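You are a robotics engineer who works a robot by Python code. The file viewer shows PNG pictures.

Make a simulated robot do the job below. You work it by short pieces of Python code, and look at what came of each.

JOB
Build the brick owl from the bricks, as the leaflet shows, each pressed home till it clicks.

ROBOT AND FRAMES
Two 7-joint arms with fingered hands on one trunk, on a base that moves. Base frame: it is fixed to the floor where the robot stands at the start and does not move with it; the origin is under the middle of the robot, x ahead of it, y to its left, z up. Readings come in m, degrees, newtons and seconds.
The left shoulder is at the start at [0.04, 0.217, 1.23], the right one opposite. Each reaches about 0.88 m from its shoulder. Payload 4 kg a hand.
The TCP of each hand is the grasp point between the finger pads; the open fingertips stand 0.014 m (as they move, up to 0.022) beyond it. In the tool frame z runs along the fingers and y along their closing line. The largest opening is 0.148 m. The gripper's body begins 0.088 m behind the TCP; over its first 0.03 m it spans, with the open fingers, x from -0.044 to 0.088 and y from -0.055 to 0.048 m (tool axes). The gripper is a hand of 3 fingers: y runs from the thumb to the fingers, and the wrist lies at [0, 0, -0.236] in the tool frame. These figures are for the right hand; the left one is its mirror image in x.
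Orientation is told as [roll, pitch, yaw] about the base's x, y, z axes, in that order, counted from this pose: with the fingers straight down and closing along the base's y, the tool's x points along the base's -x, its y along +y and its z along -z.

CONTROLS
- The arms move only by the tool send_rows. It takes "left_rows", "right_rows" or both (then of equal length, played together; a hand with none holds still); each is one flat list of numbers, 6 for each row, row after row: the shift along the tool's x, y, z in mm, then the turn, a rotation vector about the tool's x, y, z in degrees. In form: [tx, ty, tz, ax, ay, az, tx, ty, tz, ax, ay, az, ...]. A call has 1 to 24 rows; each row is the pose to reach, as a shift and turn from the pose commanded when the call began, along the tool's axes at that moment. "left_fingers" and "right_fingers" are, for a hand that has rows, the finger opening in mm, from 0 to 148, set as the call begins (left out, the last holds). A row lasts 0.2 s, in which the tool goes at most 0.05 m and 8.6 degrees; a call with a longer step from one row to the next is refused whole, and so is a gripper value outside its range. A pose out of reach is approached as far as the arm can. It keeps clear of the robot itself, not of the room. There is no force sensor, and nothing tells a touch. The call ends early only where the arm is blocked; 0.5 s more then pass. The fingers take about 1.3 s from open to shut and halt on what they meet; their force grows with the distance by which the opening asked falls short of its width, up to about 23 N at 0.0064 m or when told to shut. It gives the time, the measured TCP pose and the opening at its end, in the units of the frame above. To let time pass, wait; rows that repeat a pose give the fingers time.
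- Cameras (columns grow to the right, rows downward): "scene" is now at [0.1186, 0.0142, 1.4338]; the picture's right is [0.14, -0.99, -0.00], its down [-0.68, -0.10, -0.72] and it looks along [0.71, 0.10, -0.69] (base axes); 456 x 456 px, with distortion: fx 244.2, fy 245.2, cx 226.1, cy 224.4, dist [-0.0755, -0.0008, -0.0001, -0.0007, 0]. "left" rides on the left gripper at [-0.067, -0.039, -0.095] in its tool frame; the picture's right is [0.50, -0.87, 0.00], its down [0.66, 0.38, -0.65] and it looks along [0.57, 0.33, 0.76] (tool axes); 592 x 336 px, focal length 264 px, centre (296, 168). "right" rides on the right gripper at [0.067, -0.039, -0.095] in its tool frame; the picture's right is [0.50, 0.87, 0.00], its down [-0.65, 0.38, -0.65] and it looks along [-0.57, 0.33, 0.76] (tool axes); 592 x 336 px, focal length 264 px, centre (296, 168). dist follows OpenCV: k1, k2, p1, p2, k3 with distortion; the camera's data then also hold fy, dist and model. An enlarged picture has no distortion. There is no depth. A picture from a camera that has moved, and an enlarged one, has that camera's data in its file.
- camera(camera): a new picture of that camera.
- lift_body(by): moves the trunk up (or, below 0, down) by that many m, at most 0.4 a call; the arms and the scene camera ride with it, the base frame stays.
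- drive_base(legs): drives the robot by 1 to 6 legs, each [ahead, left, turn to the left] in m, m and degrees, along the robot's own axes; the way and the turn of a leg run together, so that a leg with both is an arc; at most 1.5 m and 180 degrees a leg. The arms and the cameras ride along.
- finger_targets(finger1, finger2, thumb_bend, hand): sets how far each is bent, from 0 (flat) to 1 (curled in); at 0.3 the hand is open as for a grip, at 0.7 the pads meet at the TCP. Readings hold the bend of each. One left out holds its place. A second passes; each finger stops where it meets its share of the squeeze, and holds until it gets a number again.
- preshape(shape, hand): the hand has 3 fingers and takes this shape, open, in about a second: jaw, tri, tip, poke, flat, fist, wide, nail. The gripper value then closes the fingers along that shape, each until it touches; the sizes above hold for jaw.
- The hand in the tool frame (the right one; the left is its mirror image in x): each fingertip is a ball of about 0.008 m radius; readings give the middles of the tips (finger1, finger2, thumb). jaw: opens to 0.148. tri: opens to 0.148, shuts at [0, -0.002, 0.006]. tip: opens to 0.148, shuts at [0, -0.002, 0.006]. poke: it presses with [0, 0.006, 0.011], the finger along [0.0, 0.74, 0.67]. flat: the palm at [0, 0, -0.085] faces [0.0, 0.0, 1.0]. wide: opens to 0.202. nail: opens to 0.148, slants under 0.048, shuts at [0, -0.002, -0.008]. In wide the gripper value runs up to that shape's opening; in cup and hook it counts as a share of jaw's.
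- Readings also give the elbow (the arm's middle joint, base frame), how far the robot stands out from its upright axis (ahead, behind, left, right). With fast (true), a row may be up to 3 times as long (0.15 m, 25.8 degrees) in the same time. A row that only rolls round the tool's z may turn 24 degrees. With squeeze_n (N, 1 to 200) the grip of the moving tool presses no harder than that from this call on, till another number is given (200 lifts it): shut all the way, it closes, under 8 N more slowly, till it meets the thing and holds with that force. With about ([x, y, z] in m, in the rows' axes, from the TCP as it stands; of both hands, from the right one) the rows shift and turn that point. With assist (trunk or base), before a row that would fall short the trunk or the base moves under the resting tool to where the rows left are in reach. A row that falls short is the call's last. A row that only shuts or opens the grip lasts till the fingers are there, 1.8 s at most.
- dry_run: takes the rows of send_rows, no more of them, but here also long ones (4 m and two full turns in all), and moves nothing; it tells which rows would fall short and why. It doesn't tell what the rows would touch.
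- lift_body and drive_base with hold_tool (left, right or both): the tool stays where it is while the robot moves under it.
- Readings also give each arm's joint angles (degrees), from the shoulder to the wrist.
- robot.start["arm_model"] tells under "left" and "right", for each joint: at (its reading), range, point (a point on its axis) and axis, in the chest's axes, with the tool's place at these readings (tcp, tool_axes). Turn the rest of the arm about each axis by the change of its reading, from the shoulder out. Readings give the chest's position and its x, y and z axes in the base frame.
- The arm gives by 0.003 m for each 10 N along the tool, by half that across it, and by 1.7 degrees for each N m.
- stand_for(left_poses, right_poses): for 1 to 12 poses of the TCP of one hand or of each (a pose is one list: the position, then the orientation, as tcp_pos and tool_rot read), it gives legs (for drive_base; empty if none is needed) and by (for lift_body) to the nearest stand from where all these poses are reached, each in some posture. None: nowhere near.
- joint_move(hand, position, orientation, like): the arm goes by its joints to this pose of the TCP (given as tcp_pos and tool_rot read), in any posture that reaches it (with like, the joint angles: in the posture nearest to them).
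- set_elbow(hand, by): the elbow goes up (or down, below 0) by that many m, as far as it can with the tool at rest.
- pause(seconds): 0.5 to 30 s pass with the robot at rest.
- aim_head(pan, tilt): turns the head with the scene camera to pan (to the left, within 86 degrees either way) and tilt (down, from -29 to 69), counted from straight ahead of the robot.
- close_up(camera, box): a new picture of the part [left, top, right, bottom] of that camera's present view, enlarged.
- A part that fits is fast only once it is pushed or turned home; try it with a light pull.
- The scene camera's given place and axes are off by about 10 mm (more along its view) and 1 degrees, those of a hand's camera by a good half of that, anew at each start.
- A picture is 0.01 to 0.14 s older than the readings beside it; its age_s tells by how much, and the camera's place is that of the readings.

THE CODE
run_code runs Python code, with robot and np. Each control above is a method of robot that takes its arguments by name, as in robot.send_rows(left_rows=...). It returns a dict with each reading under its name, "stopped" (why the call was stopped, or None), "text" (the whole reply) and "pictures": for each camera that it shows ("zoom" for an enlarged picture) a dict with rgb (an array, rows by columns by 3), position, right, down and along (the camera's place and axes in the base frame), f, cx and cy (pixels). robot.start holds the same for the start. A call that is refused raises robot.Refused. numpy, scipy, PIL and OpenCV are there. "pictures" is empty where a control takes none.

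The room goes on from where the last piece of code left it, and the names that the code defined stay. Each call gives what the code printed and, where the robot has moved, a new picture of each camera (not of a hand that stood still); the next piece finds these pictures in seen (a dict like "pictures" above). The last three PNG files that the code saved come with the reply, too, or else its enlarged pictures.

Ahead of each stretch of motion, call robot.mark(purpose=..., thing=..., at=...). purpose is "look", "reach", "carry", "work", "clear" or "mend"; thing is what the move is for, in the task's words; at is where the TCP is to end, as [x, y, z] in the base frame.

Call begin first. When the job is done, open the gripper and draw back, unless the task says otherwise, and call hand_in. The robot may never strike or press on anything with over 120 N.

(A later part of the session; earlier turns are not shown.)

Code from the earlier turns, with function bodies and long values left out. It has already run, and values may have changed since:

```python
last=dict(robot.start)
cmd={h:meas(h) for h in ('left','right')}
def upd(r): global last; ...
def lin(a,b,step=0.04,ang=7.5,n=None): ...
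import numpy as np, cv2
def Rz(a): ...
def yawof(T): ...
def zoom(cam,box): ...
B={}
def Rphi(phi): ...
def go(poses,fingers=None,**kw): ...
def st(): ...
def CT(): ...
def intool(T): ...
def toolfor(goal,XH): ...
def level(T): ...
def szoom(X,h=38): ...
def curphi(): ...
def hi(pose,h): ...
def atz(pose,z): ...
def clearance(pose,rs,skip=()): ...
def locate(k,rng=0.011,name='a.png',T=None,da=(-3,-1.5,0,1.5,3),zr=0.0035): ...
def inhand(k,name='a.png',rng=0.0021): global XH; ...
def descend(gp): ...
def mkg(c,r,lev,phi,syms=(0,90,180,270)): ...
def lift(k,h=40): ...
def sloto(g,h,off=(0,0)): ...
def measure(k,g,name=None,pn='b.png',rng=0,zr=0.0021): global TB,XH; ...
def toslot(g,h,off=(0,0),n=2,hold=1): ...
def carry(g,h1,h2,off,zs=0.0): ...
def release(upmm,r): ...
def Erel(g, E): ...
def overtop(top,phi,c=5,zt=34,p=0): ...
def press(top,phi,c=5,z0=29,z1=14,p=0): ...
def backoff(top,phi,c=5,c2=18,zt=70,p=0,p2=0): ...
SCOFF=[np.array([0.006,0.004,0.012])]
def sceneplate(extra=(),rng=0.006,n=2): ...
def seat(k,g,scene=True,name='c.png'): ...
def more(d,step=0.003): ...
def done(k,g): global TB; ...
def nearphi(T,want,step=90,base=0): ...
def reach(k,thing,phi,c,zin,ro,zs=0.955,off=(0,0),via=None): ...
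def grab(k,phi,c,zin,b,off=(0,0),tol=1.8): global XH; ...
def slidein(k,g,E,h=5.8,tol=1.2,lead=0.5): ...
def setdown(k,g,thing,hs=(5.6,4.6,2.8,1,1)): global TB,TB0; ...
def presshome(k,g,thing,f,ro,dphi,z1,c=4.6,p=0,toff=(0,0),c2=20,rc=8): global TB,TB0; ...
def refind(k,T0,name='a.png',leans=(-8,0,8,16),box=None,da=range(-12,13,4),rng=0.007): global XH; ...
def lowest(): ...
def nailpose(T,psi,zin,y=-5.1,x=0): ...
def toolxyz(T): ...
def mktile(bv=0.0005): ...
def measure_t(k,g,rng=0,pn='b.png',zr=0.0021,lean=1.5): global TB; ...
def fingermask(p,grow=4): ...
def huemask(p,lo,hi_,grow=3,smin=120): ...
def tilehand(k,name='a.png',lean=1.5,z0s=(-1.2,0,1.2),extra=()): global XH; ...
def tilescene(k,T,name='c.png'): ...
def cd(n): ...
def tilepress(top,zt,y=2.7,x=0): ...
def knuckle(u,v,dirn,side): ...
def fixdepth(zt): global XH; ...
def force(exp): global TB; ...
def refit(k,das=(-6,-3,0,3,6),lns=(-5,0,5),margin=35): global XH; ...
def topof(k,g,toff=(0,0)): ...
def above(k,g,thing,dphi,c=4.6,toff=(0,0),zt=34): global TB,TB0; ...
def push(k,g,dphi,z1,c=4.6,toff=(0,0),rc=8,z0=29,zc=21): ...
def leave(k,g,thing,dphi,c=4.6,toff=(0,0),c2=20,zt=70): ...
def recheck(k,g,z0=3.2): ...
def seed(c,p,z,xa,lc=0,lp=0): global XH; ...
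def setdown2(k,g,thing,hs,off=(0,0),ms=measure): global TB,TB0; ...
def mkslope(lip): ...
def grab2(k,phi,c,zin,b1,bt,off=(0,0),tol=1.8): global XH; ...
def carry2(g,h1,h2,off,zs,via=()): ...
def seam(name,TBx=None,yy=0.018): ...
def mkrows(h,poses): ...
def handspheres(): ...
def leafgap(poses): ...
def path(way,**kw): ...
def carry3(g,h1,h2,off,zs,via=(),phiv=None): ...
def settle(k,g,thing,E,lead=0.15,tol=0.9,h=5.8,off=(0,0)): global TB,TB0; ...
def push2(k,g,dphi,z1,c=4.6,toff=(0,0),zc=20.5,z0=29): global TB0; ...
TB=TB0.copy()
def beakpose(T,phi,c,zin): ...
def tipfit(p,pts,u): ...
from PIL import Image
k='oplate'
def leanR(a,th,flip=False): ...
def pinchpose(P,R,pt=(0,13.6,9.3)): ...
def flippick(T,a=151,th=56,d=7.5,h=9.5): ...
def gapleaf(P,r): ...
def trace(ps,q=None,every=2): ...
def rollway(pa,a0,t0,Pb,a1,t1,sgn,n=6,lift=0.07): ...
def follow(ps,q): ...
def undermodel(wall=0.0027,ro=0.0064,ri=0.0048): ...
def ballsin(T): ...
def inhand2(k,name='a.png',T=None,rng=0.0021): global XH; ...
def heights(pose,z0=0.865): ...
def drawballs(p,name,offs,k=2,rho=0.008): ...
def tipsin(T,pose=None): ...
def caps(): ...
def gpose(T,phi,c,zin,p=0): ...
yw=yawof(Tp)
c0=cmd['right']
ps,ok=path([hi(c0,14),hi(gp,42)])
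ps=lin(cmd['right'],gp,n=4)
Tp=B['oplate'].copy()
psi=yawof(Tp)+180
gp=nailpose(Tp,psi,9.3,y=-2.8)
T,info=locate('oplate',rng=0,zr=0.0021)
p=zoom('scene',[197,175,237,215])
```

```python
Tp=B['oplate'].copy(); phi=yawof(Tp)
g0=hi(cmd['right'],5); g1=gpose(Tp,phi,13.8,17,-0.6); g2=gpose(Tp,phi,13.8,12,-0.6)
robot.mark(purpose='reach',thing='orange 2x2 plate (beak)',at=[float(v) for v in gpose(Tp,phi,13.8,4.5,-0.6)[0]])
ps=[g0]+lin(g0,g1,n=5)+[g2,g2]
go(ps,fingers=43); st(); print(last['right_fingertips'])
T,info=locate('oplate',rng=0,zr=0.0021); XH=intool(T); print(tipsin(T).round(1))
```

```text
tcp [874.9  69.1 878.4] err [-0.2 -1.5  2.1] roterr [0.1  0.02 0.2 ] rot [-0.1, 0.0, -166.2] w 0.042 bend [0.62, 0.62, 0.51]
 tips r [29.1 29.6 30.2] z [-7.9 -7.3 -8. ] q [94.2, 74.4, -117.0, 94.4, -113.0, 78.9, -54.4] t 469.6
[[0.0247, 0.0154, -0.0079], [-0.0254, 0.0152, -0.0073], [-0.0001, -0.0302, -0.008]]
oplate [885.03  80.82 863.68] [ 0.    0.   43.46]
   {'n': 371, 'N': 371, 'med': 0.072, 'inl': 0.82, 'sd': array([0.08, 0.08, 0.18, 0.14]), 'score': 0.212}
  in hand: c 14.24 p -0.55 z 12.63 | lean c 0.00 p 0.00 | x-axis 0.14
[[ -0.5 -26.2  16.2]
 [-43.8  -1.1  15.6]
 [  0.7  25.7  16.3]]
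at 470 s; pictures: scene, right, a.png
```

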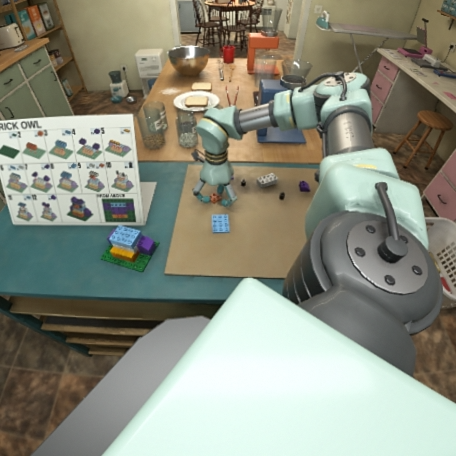

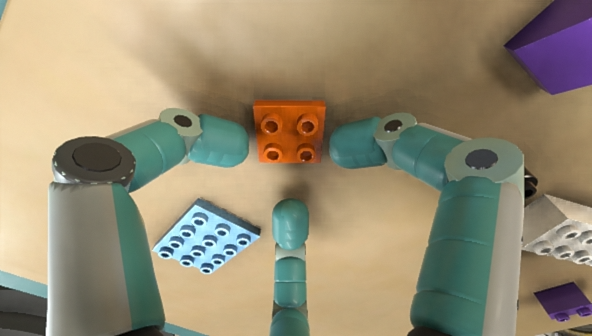

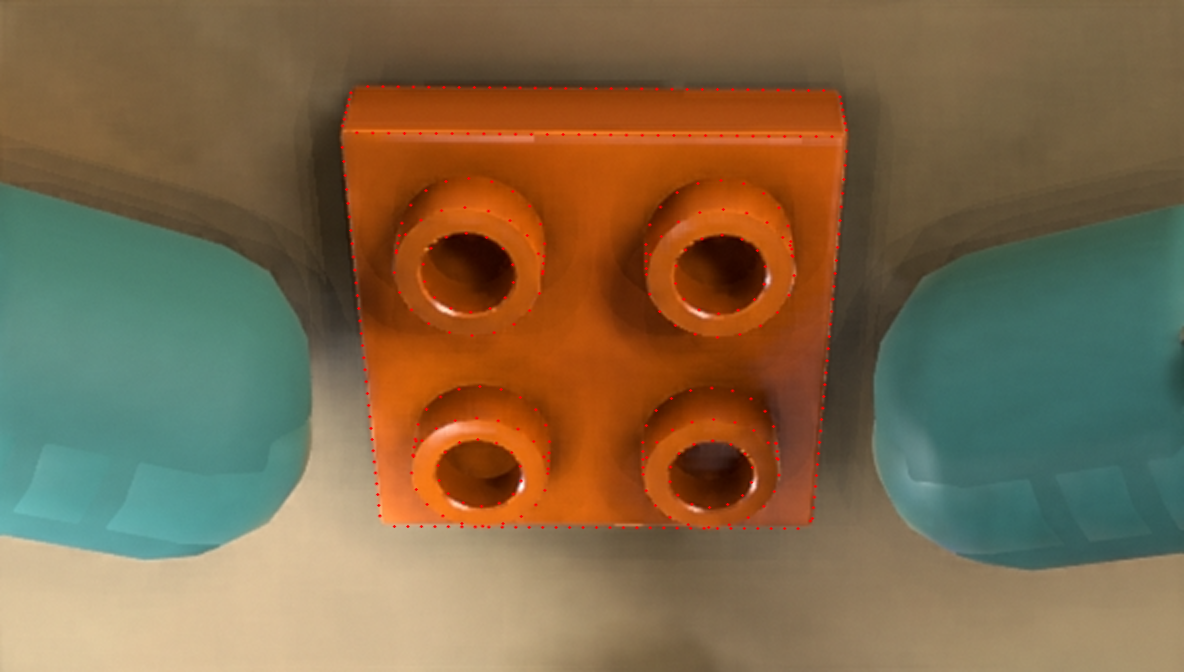

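```python
Tp=B['oplate'].copy(); Tp[2,3]=0.864; phi=yawof(Tp)
g1=gpose(Tp,phi,13.6,2.8,-0.3)
go(lin(cmd['right'],g1,n=3)+[g1]); st()
T0_=Tp.copy(); T0_[2,3]-=0.0015
T,info=locate('oplate',rng=0,T=T0_,zr=0.0021,name=None); XH=intool(T); print(tipsin(T).round(1))
go([g1]*3,fingers=33,squeeze_n=8); st(); print(last['right_fingertips'])
T,info=inhand('oplate'); print(tipsin(T).round(1), T[:3,3])
```

```text
tcp [874.8  71.3 869.3] err [-0.6  0.   2.5] roterr [0.1  0.02 0.34] rot [-0.1, 0.0, -166.2] w 0.0419 bend [0.63, 0.62, 0.51]
 tips r [29.1 29.6 30.2] z [-7.9 -7.3 -8. ] q [92.7, 73.7, -116.9, 93.5, -112.6, 77.2, -53.8] t 470.6
oplate [884.92  80.68 863.61] [ 0.   0.  43.4]
   {'n': 366, 'N': 371, 'med': 0.06, 'inl': 0.8, 'sd': array([0.08, 0.08, 0.16, 0.14]), 'score': 0.217}
  in hand: c 13.42 p -0.27 z 3.19 | lean c 0.00 p 0.00 | x-axis 0.05
[[  0.3 -26.    6.8]
 [-43.   -0.8   6.2]
 [  1.6  25.9   6.9]]
tcp [874.6  71.7 869. ] err [-0.8  0.4  2.2] roterr [0.1  0.02 0.34] rot [-0.1, 0.0, -166.2] w 0.0324 bend [0.66, 0.71, 0.54]
 tips r [24.9 18.8 25.4] z [ -9.1 -11.5  -8. ] q [92.6, 73.7, -116.9, 93.5, -112.5, 77.1, -53.8] t 471.9
[[0.0202, 0.0146, -0.0091], [-0.0162, 0.0095, -0.0115], [-0.0006, -0.0254, -0.008]]
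oplate {'n': 329, 'N': 330, 'med': 0.08, 'inl': 0.77, 'sd': array([0.12, 0.12, 0.19, 0.37, 0.34, 0.2 ])}
  in hand: c 11.23 p 0.40 z 2.73 | lean c -0.06 p 0.03 | x-axis 4.89
[[  0.9 -22.4   7.5]
 [-29.9  -2.3  10. ]
 [ -1.   22.7   6.4]] [0.8838 0.0787 0.8641]
at 472 s; pictures: scene, right, a.png
```

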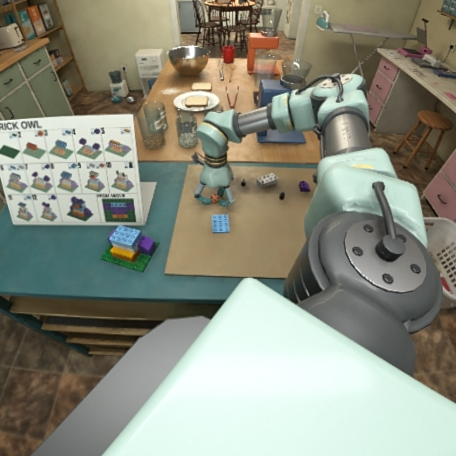

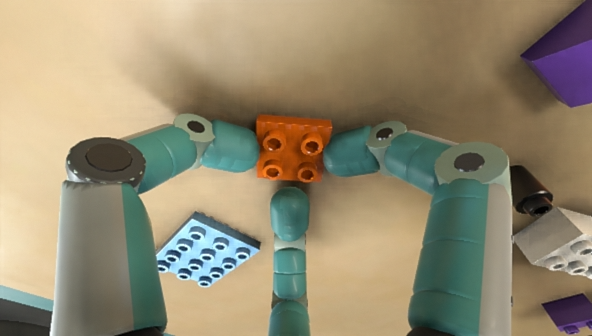

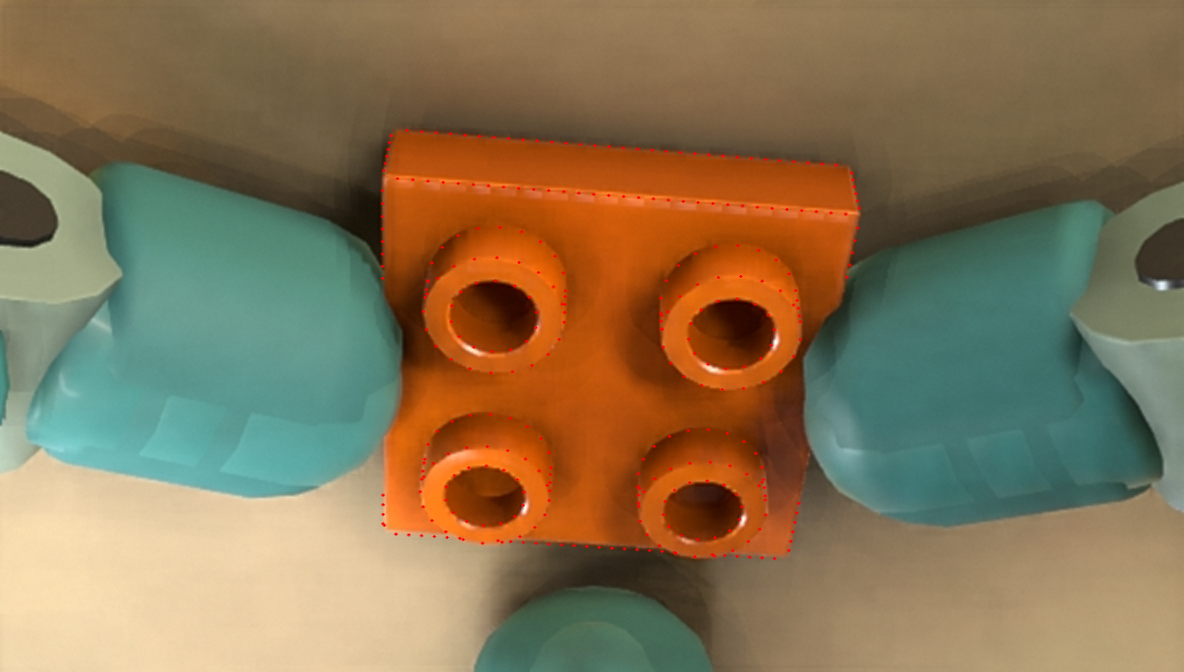

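```python
robot.mark(purpose='carry',thing='orange 2x2 plate (beak)',at=[0.684,0.314,0.935])
c0=cmd['right']
go([hi(c0,z) for z in (3,7,11,11,11)]); st(); print(last['right_fingertips'])
T,info=inhand('oplate'); print(tipsin(T).round(1), T[:3,3])
```

```text
tcp [874.5  71.2 879.6] err [-0.9 -0.1  1.8] roterr [0.1  0.02 0.34] rot [-0.1, 0.0, -166.2] w 0.0332 bend [0.65, 0.67, 0.54]
 tips r [25.6 23.1 25.4] z [-7.7 -8.8 -8. ] q [94.1, 74.3, -116.6, 94.3, -113.1, 79.3, -54.5] t 473.6
[[0.0224, 0.0123, -0.0077], [-0.02, 0.0115, -0.0088], [-0.0006, -0.0254, -0.008]]
oplate {'n': 318, 'N': 320, 'med': 0.056, 'inl': 0.84, 'sd': array([0.13, 0.12, 0.2 , 0.34, 0.34, 0.2 ])}
  in hand: c 12.78 p 0.37 z 3.71 | lean c -2.73 p 0.97 | x-axis 0.80
[[  1.1 -21.3   7.4]
 [-35.4   0.1   9.9]
 [ -0.6  22.8   7. ]] [0.8849 0.0798 0.8741]
at 474 s; pictures: scene, right, a.png
```

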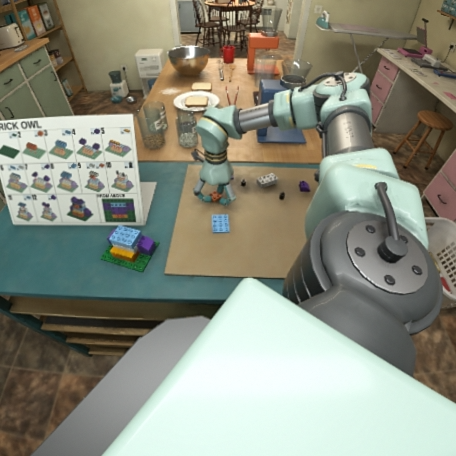

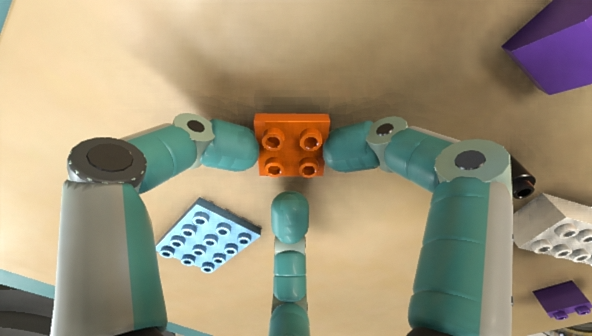

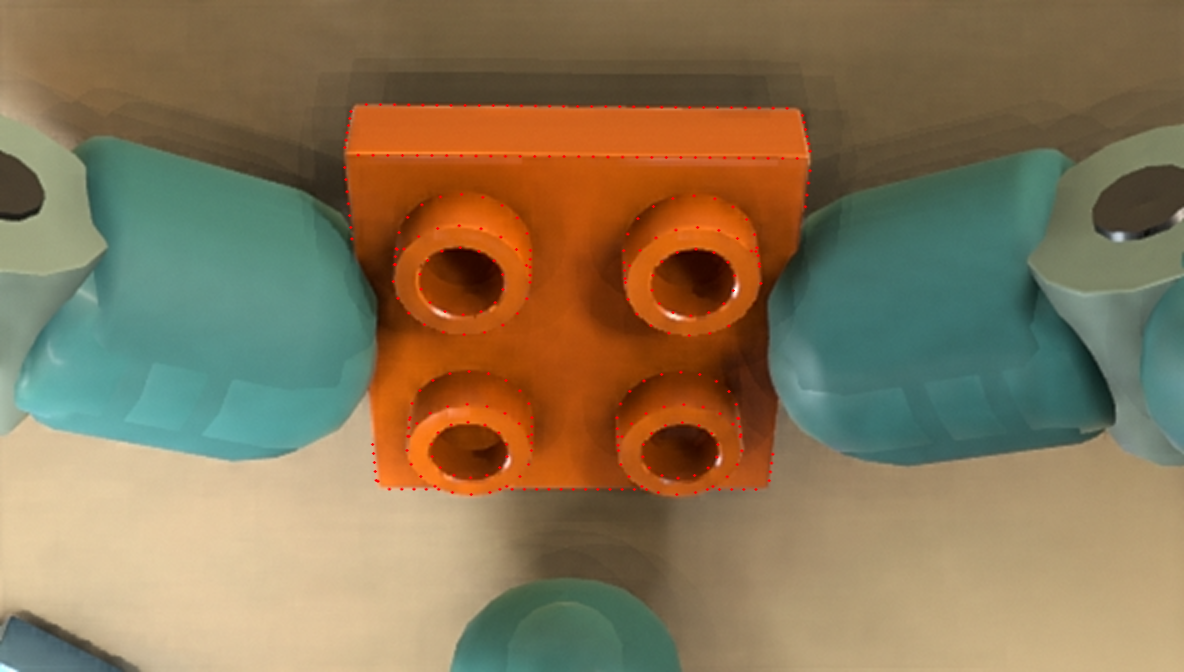

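```python
g=mkg(3.5,1.5,3,-19); print(g)
c0=cmd['right']
w1=(np.array([0.805,0.150,c0[0][2]+0.010]),Rphi(15))
ps=[]
for u in np.linspace(0,1,10)[1:]:
    s=u*u*(3-2*u); s=0.5*s+0.5*u
    p=c0[0]*(1-s)+w1[0]*s; p[2]=c0[0][2]+0.010*min(1,u*3)
    ps.append((p,Rphi(43.4+(15-43.4)*s)))
print(leafgap(ps))
go(ps+[ps[-1]]); st(); print(last['right_fingertips'])
T,info=inhand('oplate'); print(tipsin(T).round(1), T[:3,3])
```

```text
(3.5, 1.5, 3, 90)
67
tcp [804.4 149.9 888.4] err [-0.6 -0.1  0.6] roterr [0.03 0.1  0.1 ] rot [0.0, -0.1, 165.1] w 0.0338 bend [0.65, 0.67, 0.54]
 tips r [25.6 23.1 25.4] z [-7.7 -8.8 -8. ] q [91.7, 66.0, -112.2, 104.4, -118.4, 82.5, -7.7] t 476.3
[[0.0224, 0.0123, -0.0077], [-0.02, 0.0115, -0.0088], [-0.0006, -0.0254, -0.008]]
oplate {'n': 318, 'N': 320, 'med': 0.073, 'inl': 0.84, 'sd': array([0.17, 0.08, 0.22, 0.39, 0.28, 0.21])}
  in hand: c 12.83 p 0.24 z 3.61 | lean c -3.38 p 0.47 | x-axis 0.97
[[  1.2 -21.5   7.1]
 [-35.4  -0.2  10.2]
 [ -0.6  22.6   7.1]] [0.8175 0.1531 0.8842]
at 476 s; pictures: scene, right, a.png
```

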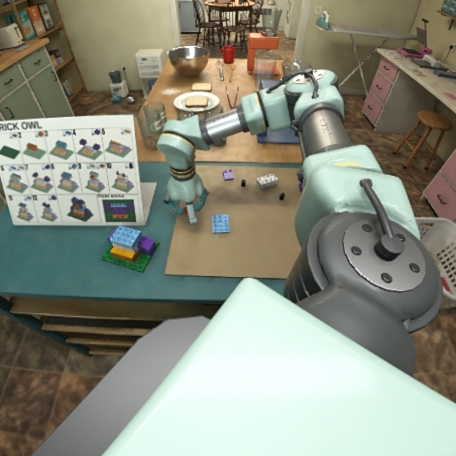

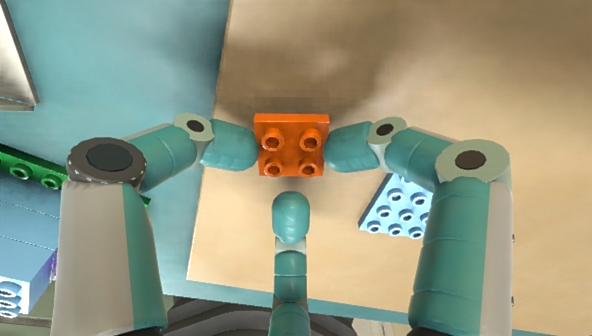

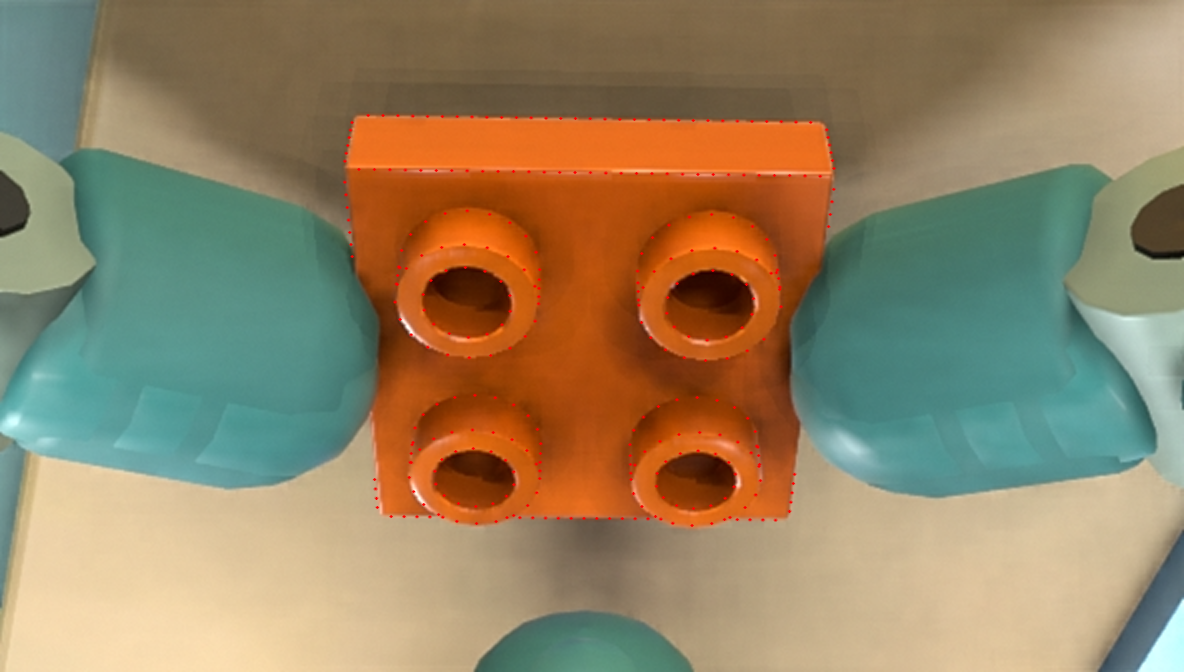

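```python
c0=cmd['right']
b=toolfor(sloto(g,20,(0,9)),XH); c_=toolfor(sloto(g,11,(0,9)),XH)
print(b[0],c_[0])
way=[(np.array([0.785,0.165,0.925]),Rphi(8)),(np.array([0.755,0.205,b[0][2]+0.002]),Rphi(-3)),b,c_]
ps,ok=path(way); assert ok
# halve the speed
ps2=[]
for a,bb in zip([c0]+ps,ps): ps2+=lin(a,bb,n=2) if np.linalg.norm(a[0]-bb[0])>0.018 else [bb]
print(len(ps2),[round(p[0][2],3) for p in ps2])
go(ps2+[ps2[-1]]*2); st()
T,E=measure(k,g,rng=0.008,name='a.png')
```

```text
[0.6826 0.3151 0.943 ] [0.6826 0.3151 0.934 ]
rows 9 leaflet gap 44
16 [np.float64(0.899), np.float64(0.908), np.float64(0.917), np.float64(0.925), np.float64(0.934), np.float64(0.938), np.float64(0.943), np.float64(0.944), np.float64(0.944), np.float64(0.944), np.float64(0.944), np.float64(0.944), np.float64(0.943), np.float64(0.943), np.float64(0.942), np.float64(0.934)]
tcp [681.3 314.  935.9] err [-1.3 -1.1  1.9] roterr [-0.03 -0.17  0.24] rot [2.1, -2.6, 132.4] w 0.0339 bend [0.65, 0.68, 0.54]
 tips r [26.  22.4 25.4] z [ -8.4 -10.2  -8. ] q [91.5, 41.0, -103.0, 101.7, -115.5, 90.7, 42.6] t 480.8
oplate {'n': 322, 'N': 324, 'med': 0.065, 'inl': 0.82, 'sd': array([0.17, 0.08, 0.2 , 0.35, 0.27, 0.21])}
  in hand: c 12.64 p 0.28 z 3.67 | lean c -4.10 p 0.75 | x-axis 1.39
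plate [700.53 308.18 855.59] [  -0.12   -0.07 -108.69]
   {'n': 2591, 'N': 2806, 'med': 0.084, 'inl': 0.7, 'sd': array([0.02, 0.02, 0.04, 0.02, 0.03, 0.02]), 'score': 0.227}
  brick vs slot (plate axes): mm [-0.58  9.04 10.56] deg [ 0.75  0.3  -0.46]
at 481 s; pictures: scene, right, a.png, b.png
```

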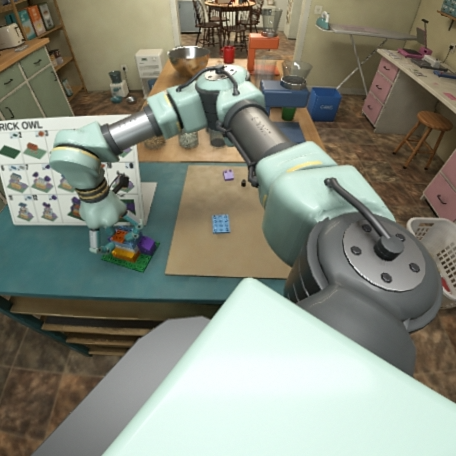

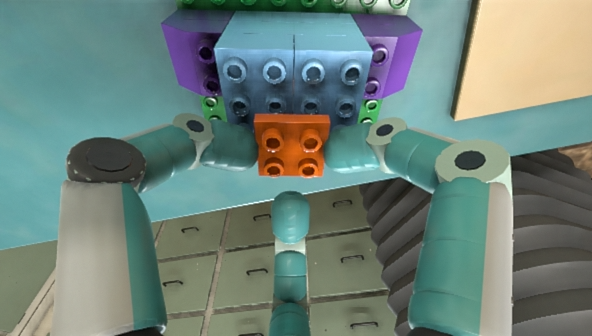

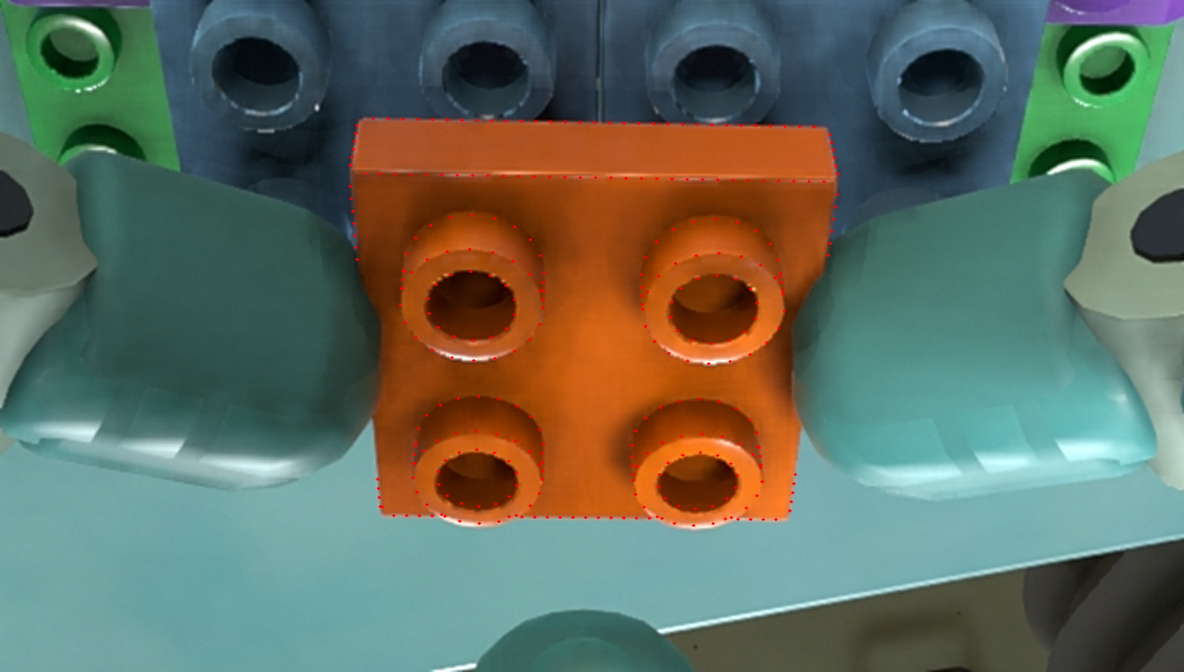

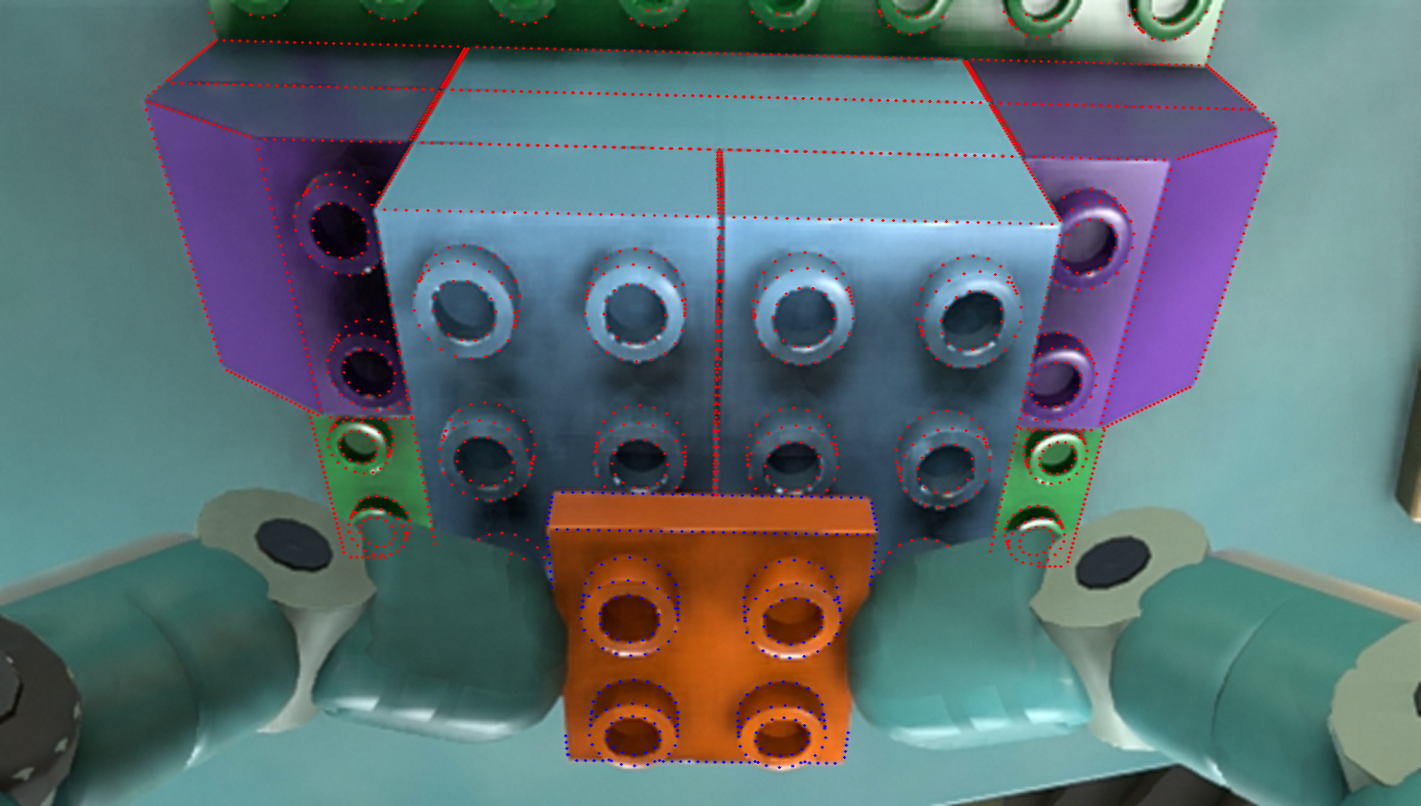

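```python
robot.mark(purpose='carry',thing='orange 2x2 plate (beak)',at=[float(v) for v in toolfor(sloto(g,4.3,(0,9)),XH)[0]])
TB=level(TB); TB0=TB.copy()
ps=[toolfor(sloto(g,h,(0.2,9)),XH) for h in (8,5.8,4.3,3.4,3.4,3.4)]
go(ps); st()
T,E=measure(k,g,name='a.png'); print('force',(TB0[2,3]-TB[2,3])/0.0003)
p=szoom(T[:3,3]+SCOFF[0],h=22); Image.fromarray(p['rgb']).resize((900,900),Image.LANCZOS).save('c.png')
```

```text
tcp [681.4 313.3 929.6] err [-0.8 -0.9  2.6] roterr [-0.06 -0.34  0.5 ] rot [2.5, -2.9, 133.1] w 0.0342 bend [0.65, 0.68, 0.54]
 tips r [26.  21.4 25.4] z [-8.4 -9.4 -8. ] q [90.7, 41.1, -103.1, 101.1, -115.3, 90.0, 41.7] t 482.1
oplate {'n': 320, 'N': 321, 'med': 0.072, 'inl': 0.82, 'sd': array([0.18, 0.08, 0.2 , 0.35, 0.28, 0.2 ])}
  in hand: c 12.62 p 0.36 z 3.48 | lean c -5.37 p 0.35 | x-axis 1.27
plate [699.39 308.31 854.9 ] [  -0.22   -0.1  -108.74]
   {'n': 2515, 'N': 2738, 'med': 0.091, 'inl': 0.67, 'sd': array([0.02, 0.02, 0.04, 0.02, 0.03, 0.02]), 'score': 0.223}
  brick vs slot (plate axes): mm [0.15 9.85 4.27] deg [ 1.51 -0.27  0.18]
force 2.3146239955766186
at 482 s; pictures: scene, right, a.png, b.png, c.png
```

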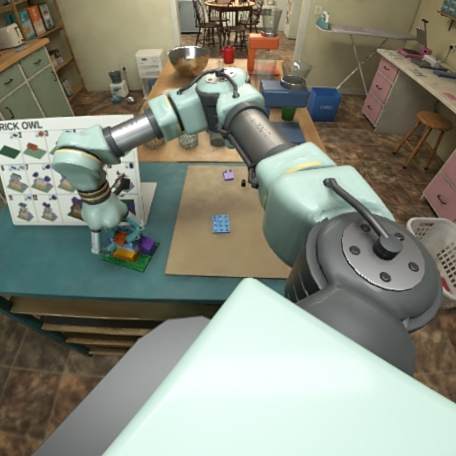

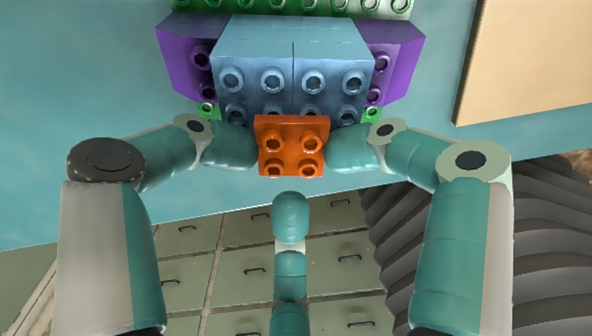

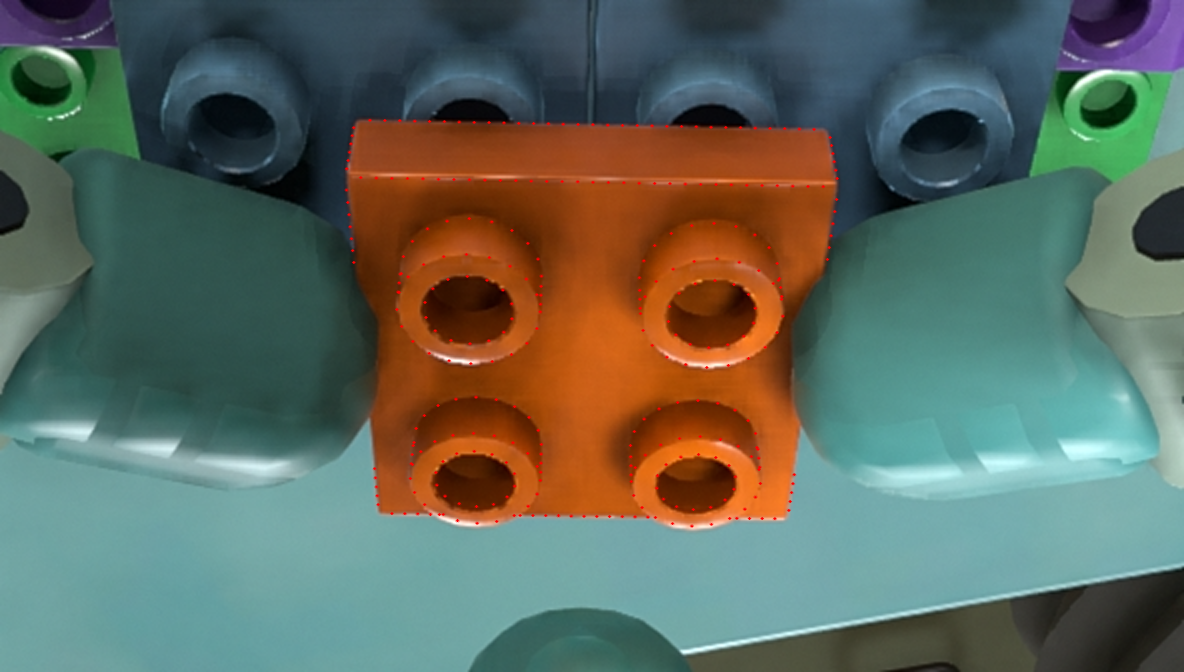

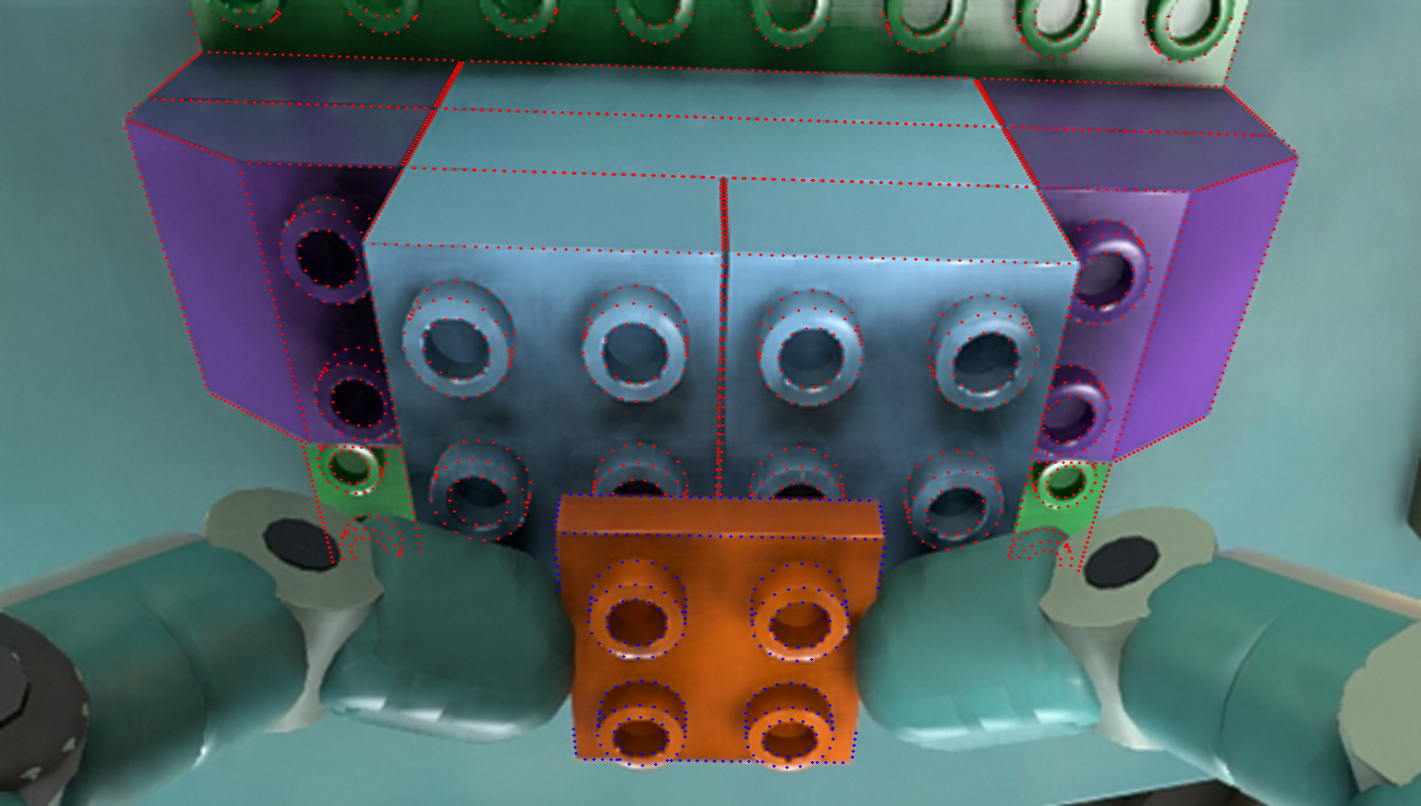

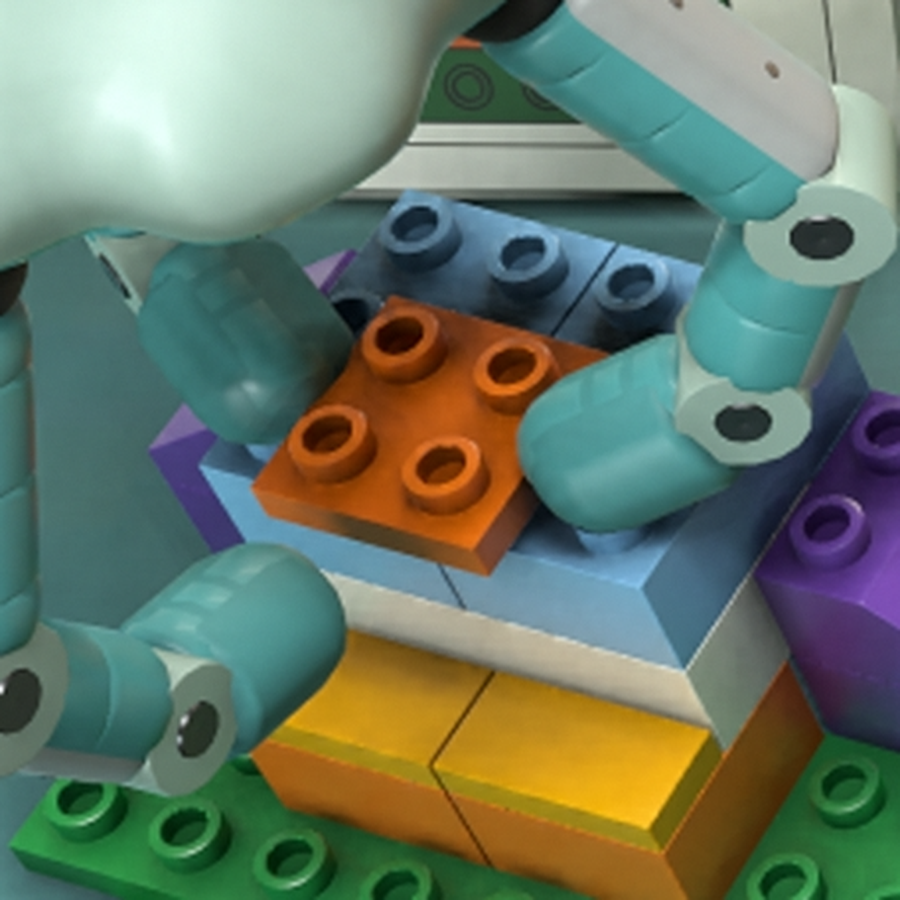

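```python
c0=cmd['right']
go([hi(c0,0.5)]*3,fingers=42); st(); print(last['right_fingertips'])
T,E=measure(k,g,name='a.png'); print(tipsin(T).round(1))
p=szoom(T[:3,3]+SCOFF[0],h=22); Image.fromarray(p['rgb']).resize((900,900),Image.LANCZOS).save('c.png')
```

```text
tcp [681.2 313.3 929.3] err [-1.  -0.9  1.8] roterr [-0.06 -0.34  0.5 ] rot [2.5, -2.9, 133.1] w 0.0408 bend [0.63, 0.65, 0.51]
 tips r [27.2 25.7 29.8] z [ -8.4 -10.4  -7.7] q [90.7, 41.1, -103.1, 101.2, -115.3, 90.0, 41.8] t 483.5
[[0.023, 0.0145, -0.0084], [-0.0222, 0.0129, -0.0104], [-0.0004, -0.0298, -0.0077]]
oplate {'n': 344, 'N': 346, 'med': 0.066, 'inl': 0.82, 'sd': array([0.16, 0.08, 0.19, 0.33, 0.27, 0.18])}
  in hand: c 12.83 p 0.18 z 3.24 | lean c -5.28 p 0.32 | x-axis 2.18
plate [699.59 308.25 855.81] [  -0.26   -0.14 -108.73]
   {'n': 2494, 'N': 2691, 'med': 0.095, 'inl': 0.67, 'sd': array([0.02, 0.02, 0.04, 0.02, 0.03, 0.02]), 'score': 0.225}
  brick vs slot (plate axes): mm [0.01 9.83 4.07] deg [ 1.46 -0.25 -0.74]
[[  1.4 -23.8   7.5]
 [-37.5  -1.2  12.8]
 [  1.3  26.3   6.3]]
at 484 s; pictures: scene, right, a.png, b.png, c.png
```

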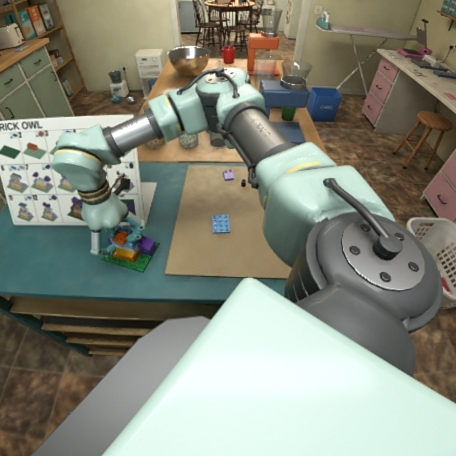

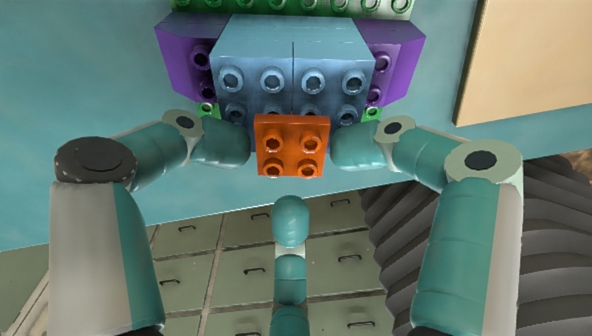

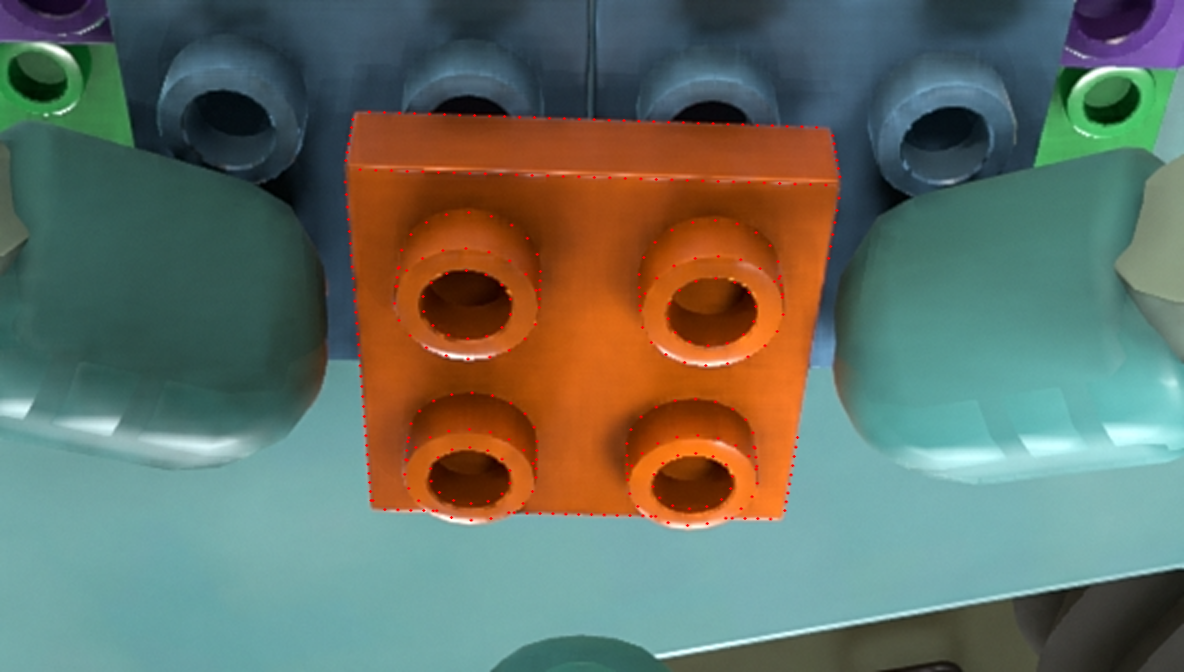

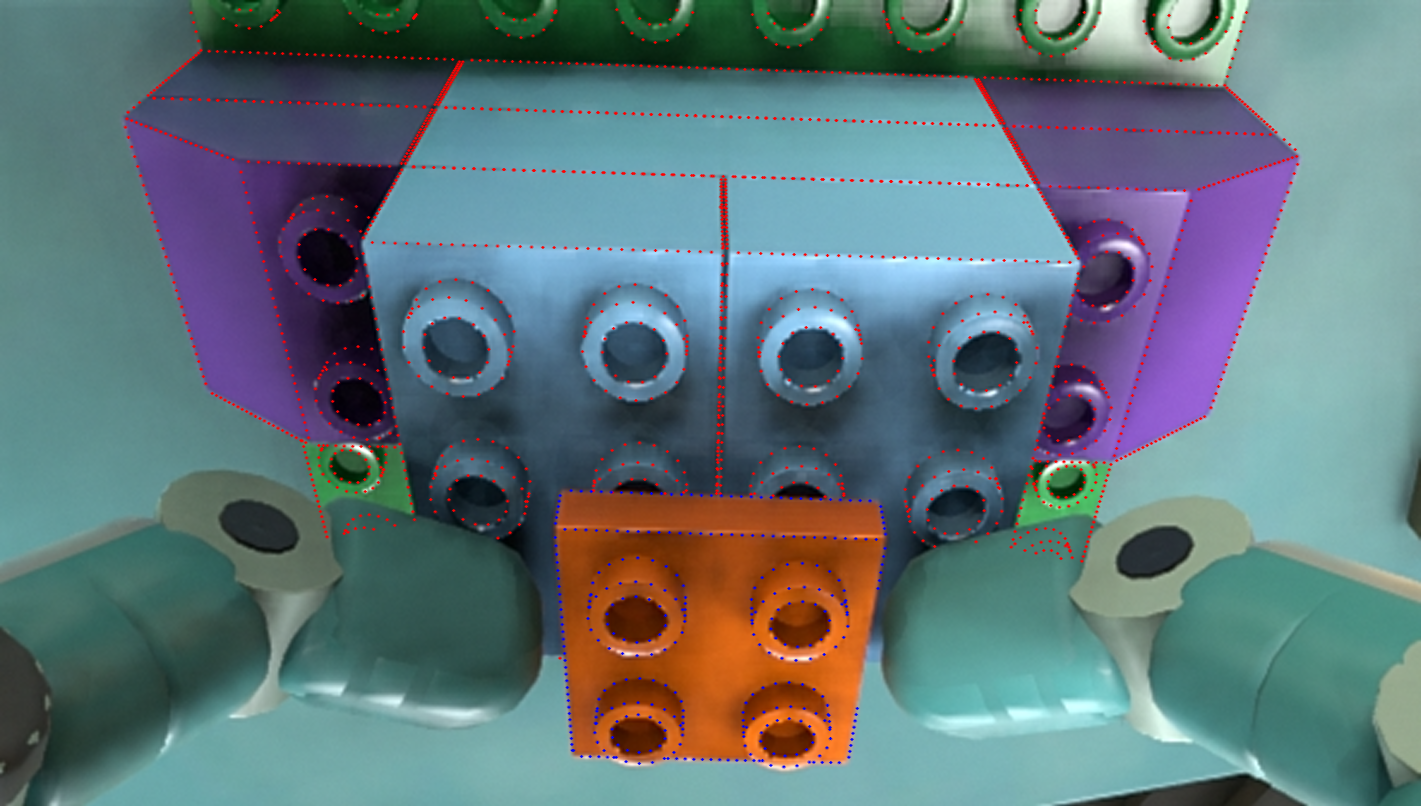

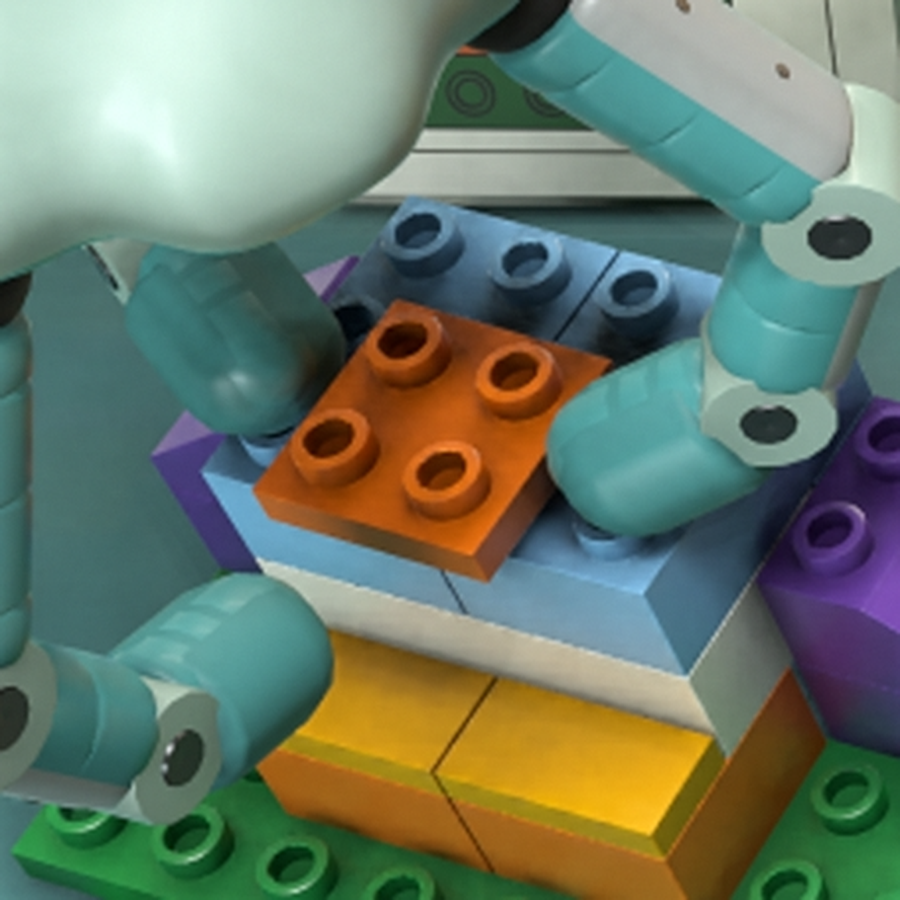

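```python
TB=level(TB); TB0=TB.copy()
Tp=level(T); phi=yawof(TB)+90
c0=cmd['right']
g1=gpose(Tp,phi,11,11.5,-0.5); g2=gpose(Tp,phi,-3,11.5,-0.5); g3=gpose(Tp,phi,-3,9.6,-0.5)
robot.mark(purpose='work',thing='orange 2x2 plate (slide it to its studs)',at=[float(v) for v in g3[0]])
go([hi(c0,4),g1]+lin(g1,g2,n=2)+[g3,g3,g3]); st(); print(last['right_fingertips'])
XH=np.linalg.inv(CT())@T
T,E=measure(k,g,name='a.png'); print(tipsin(T).round(1))
```

```text
tcp [695.7 308.  933.9] err [-1.1 -0.8  1. ] roterr [-0.02 -0.28  0.23] rot [-0.2, 0.2, 131.5] w 0.0415 bend [0.63, 0.63, 0.52]
 tips r [28.6 28.6 29.8] z [-7.3 -8.7 -7.7] q [92.6, 41.4, -104.8, 102.4, -118.6, 91.7, 44.2] t 485.1
[[0.0251, 0.0137, -0.0073], [-0.0248, 0.0142, -0.0087], [-0.0004, -0.0298, -0.0077]]
oplate {'n': 358, 'N': 364, 'med': 0.07, 'inl': 0.79, 'sd': array([0.17, 0.08, 0.2 , 0.31, 0.26, 0.17])}
  in hand: c -3.15 p -1.04 z 9.57 | lean c -1.20 p -0.21 | x-axis 0.61
plate [699.89 308.85 855.89] [  -0.07   -0.04 -108.59]
   {'n': 2827, 'N': 3099, 'med': 0.1, 'inl': 0.64, 'sd': array([0.02, 0.02, 0.06, 0.03, 0.03, 0.02]), 'score': 0.218}
  brick vs slot (plate axes): mm [0.01 9.8  4.04] deg [ 1.28 -0.16 -0.75]
[[ 18.6 -25.3  12.1]
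 [-25.1  -1.3  14.5]
 [ 17.7  25.1  12.7]]
at 485 s; pictures: scene, right, a.png, b.png
```

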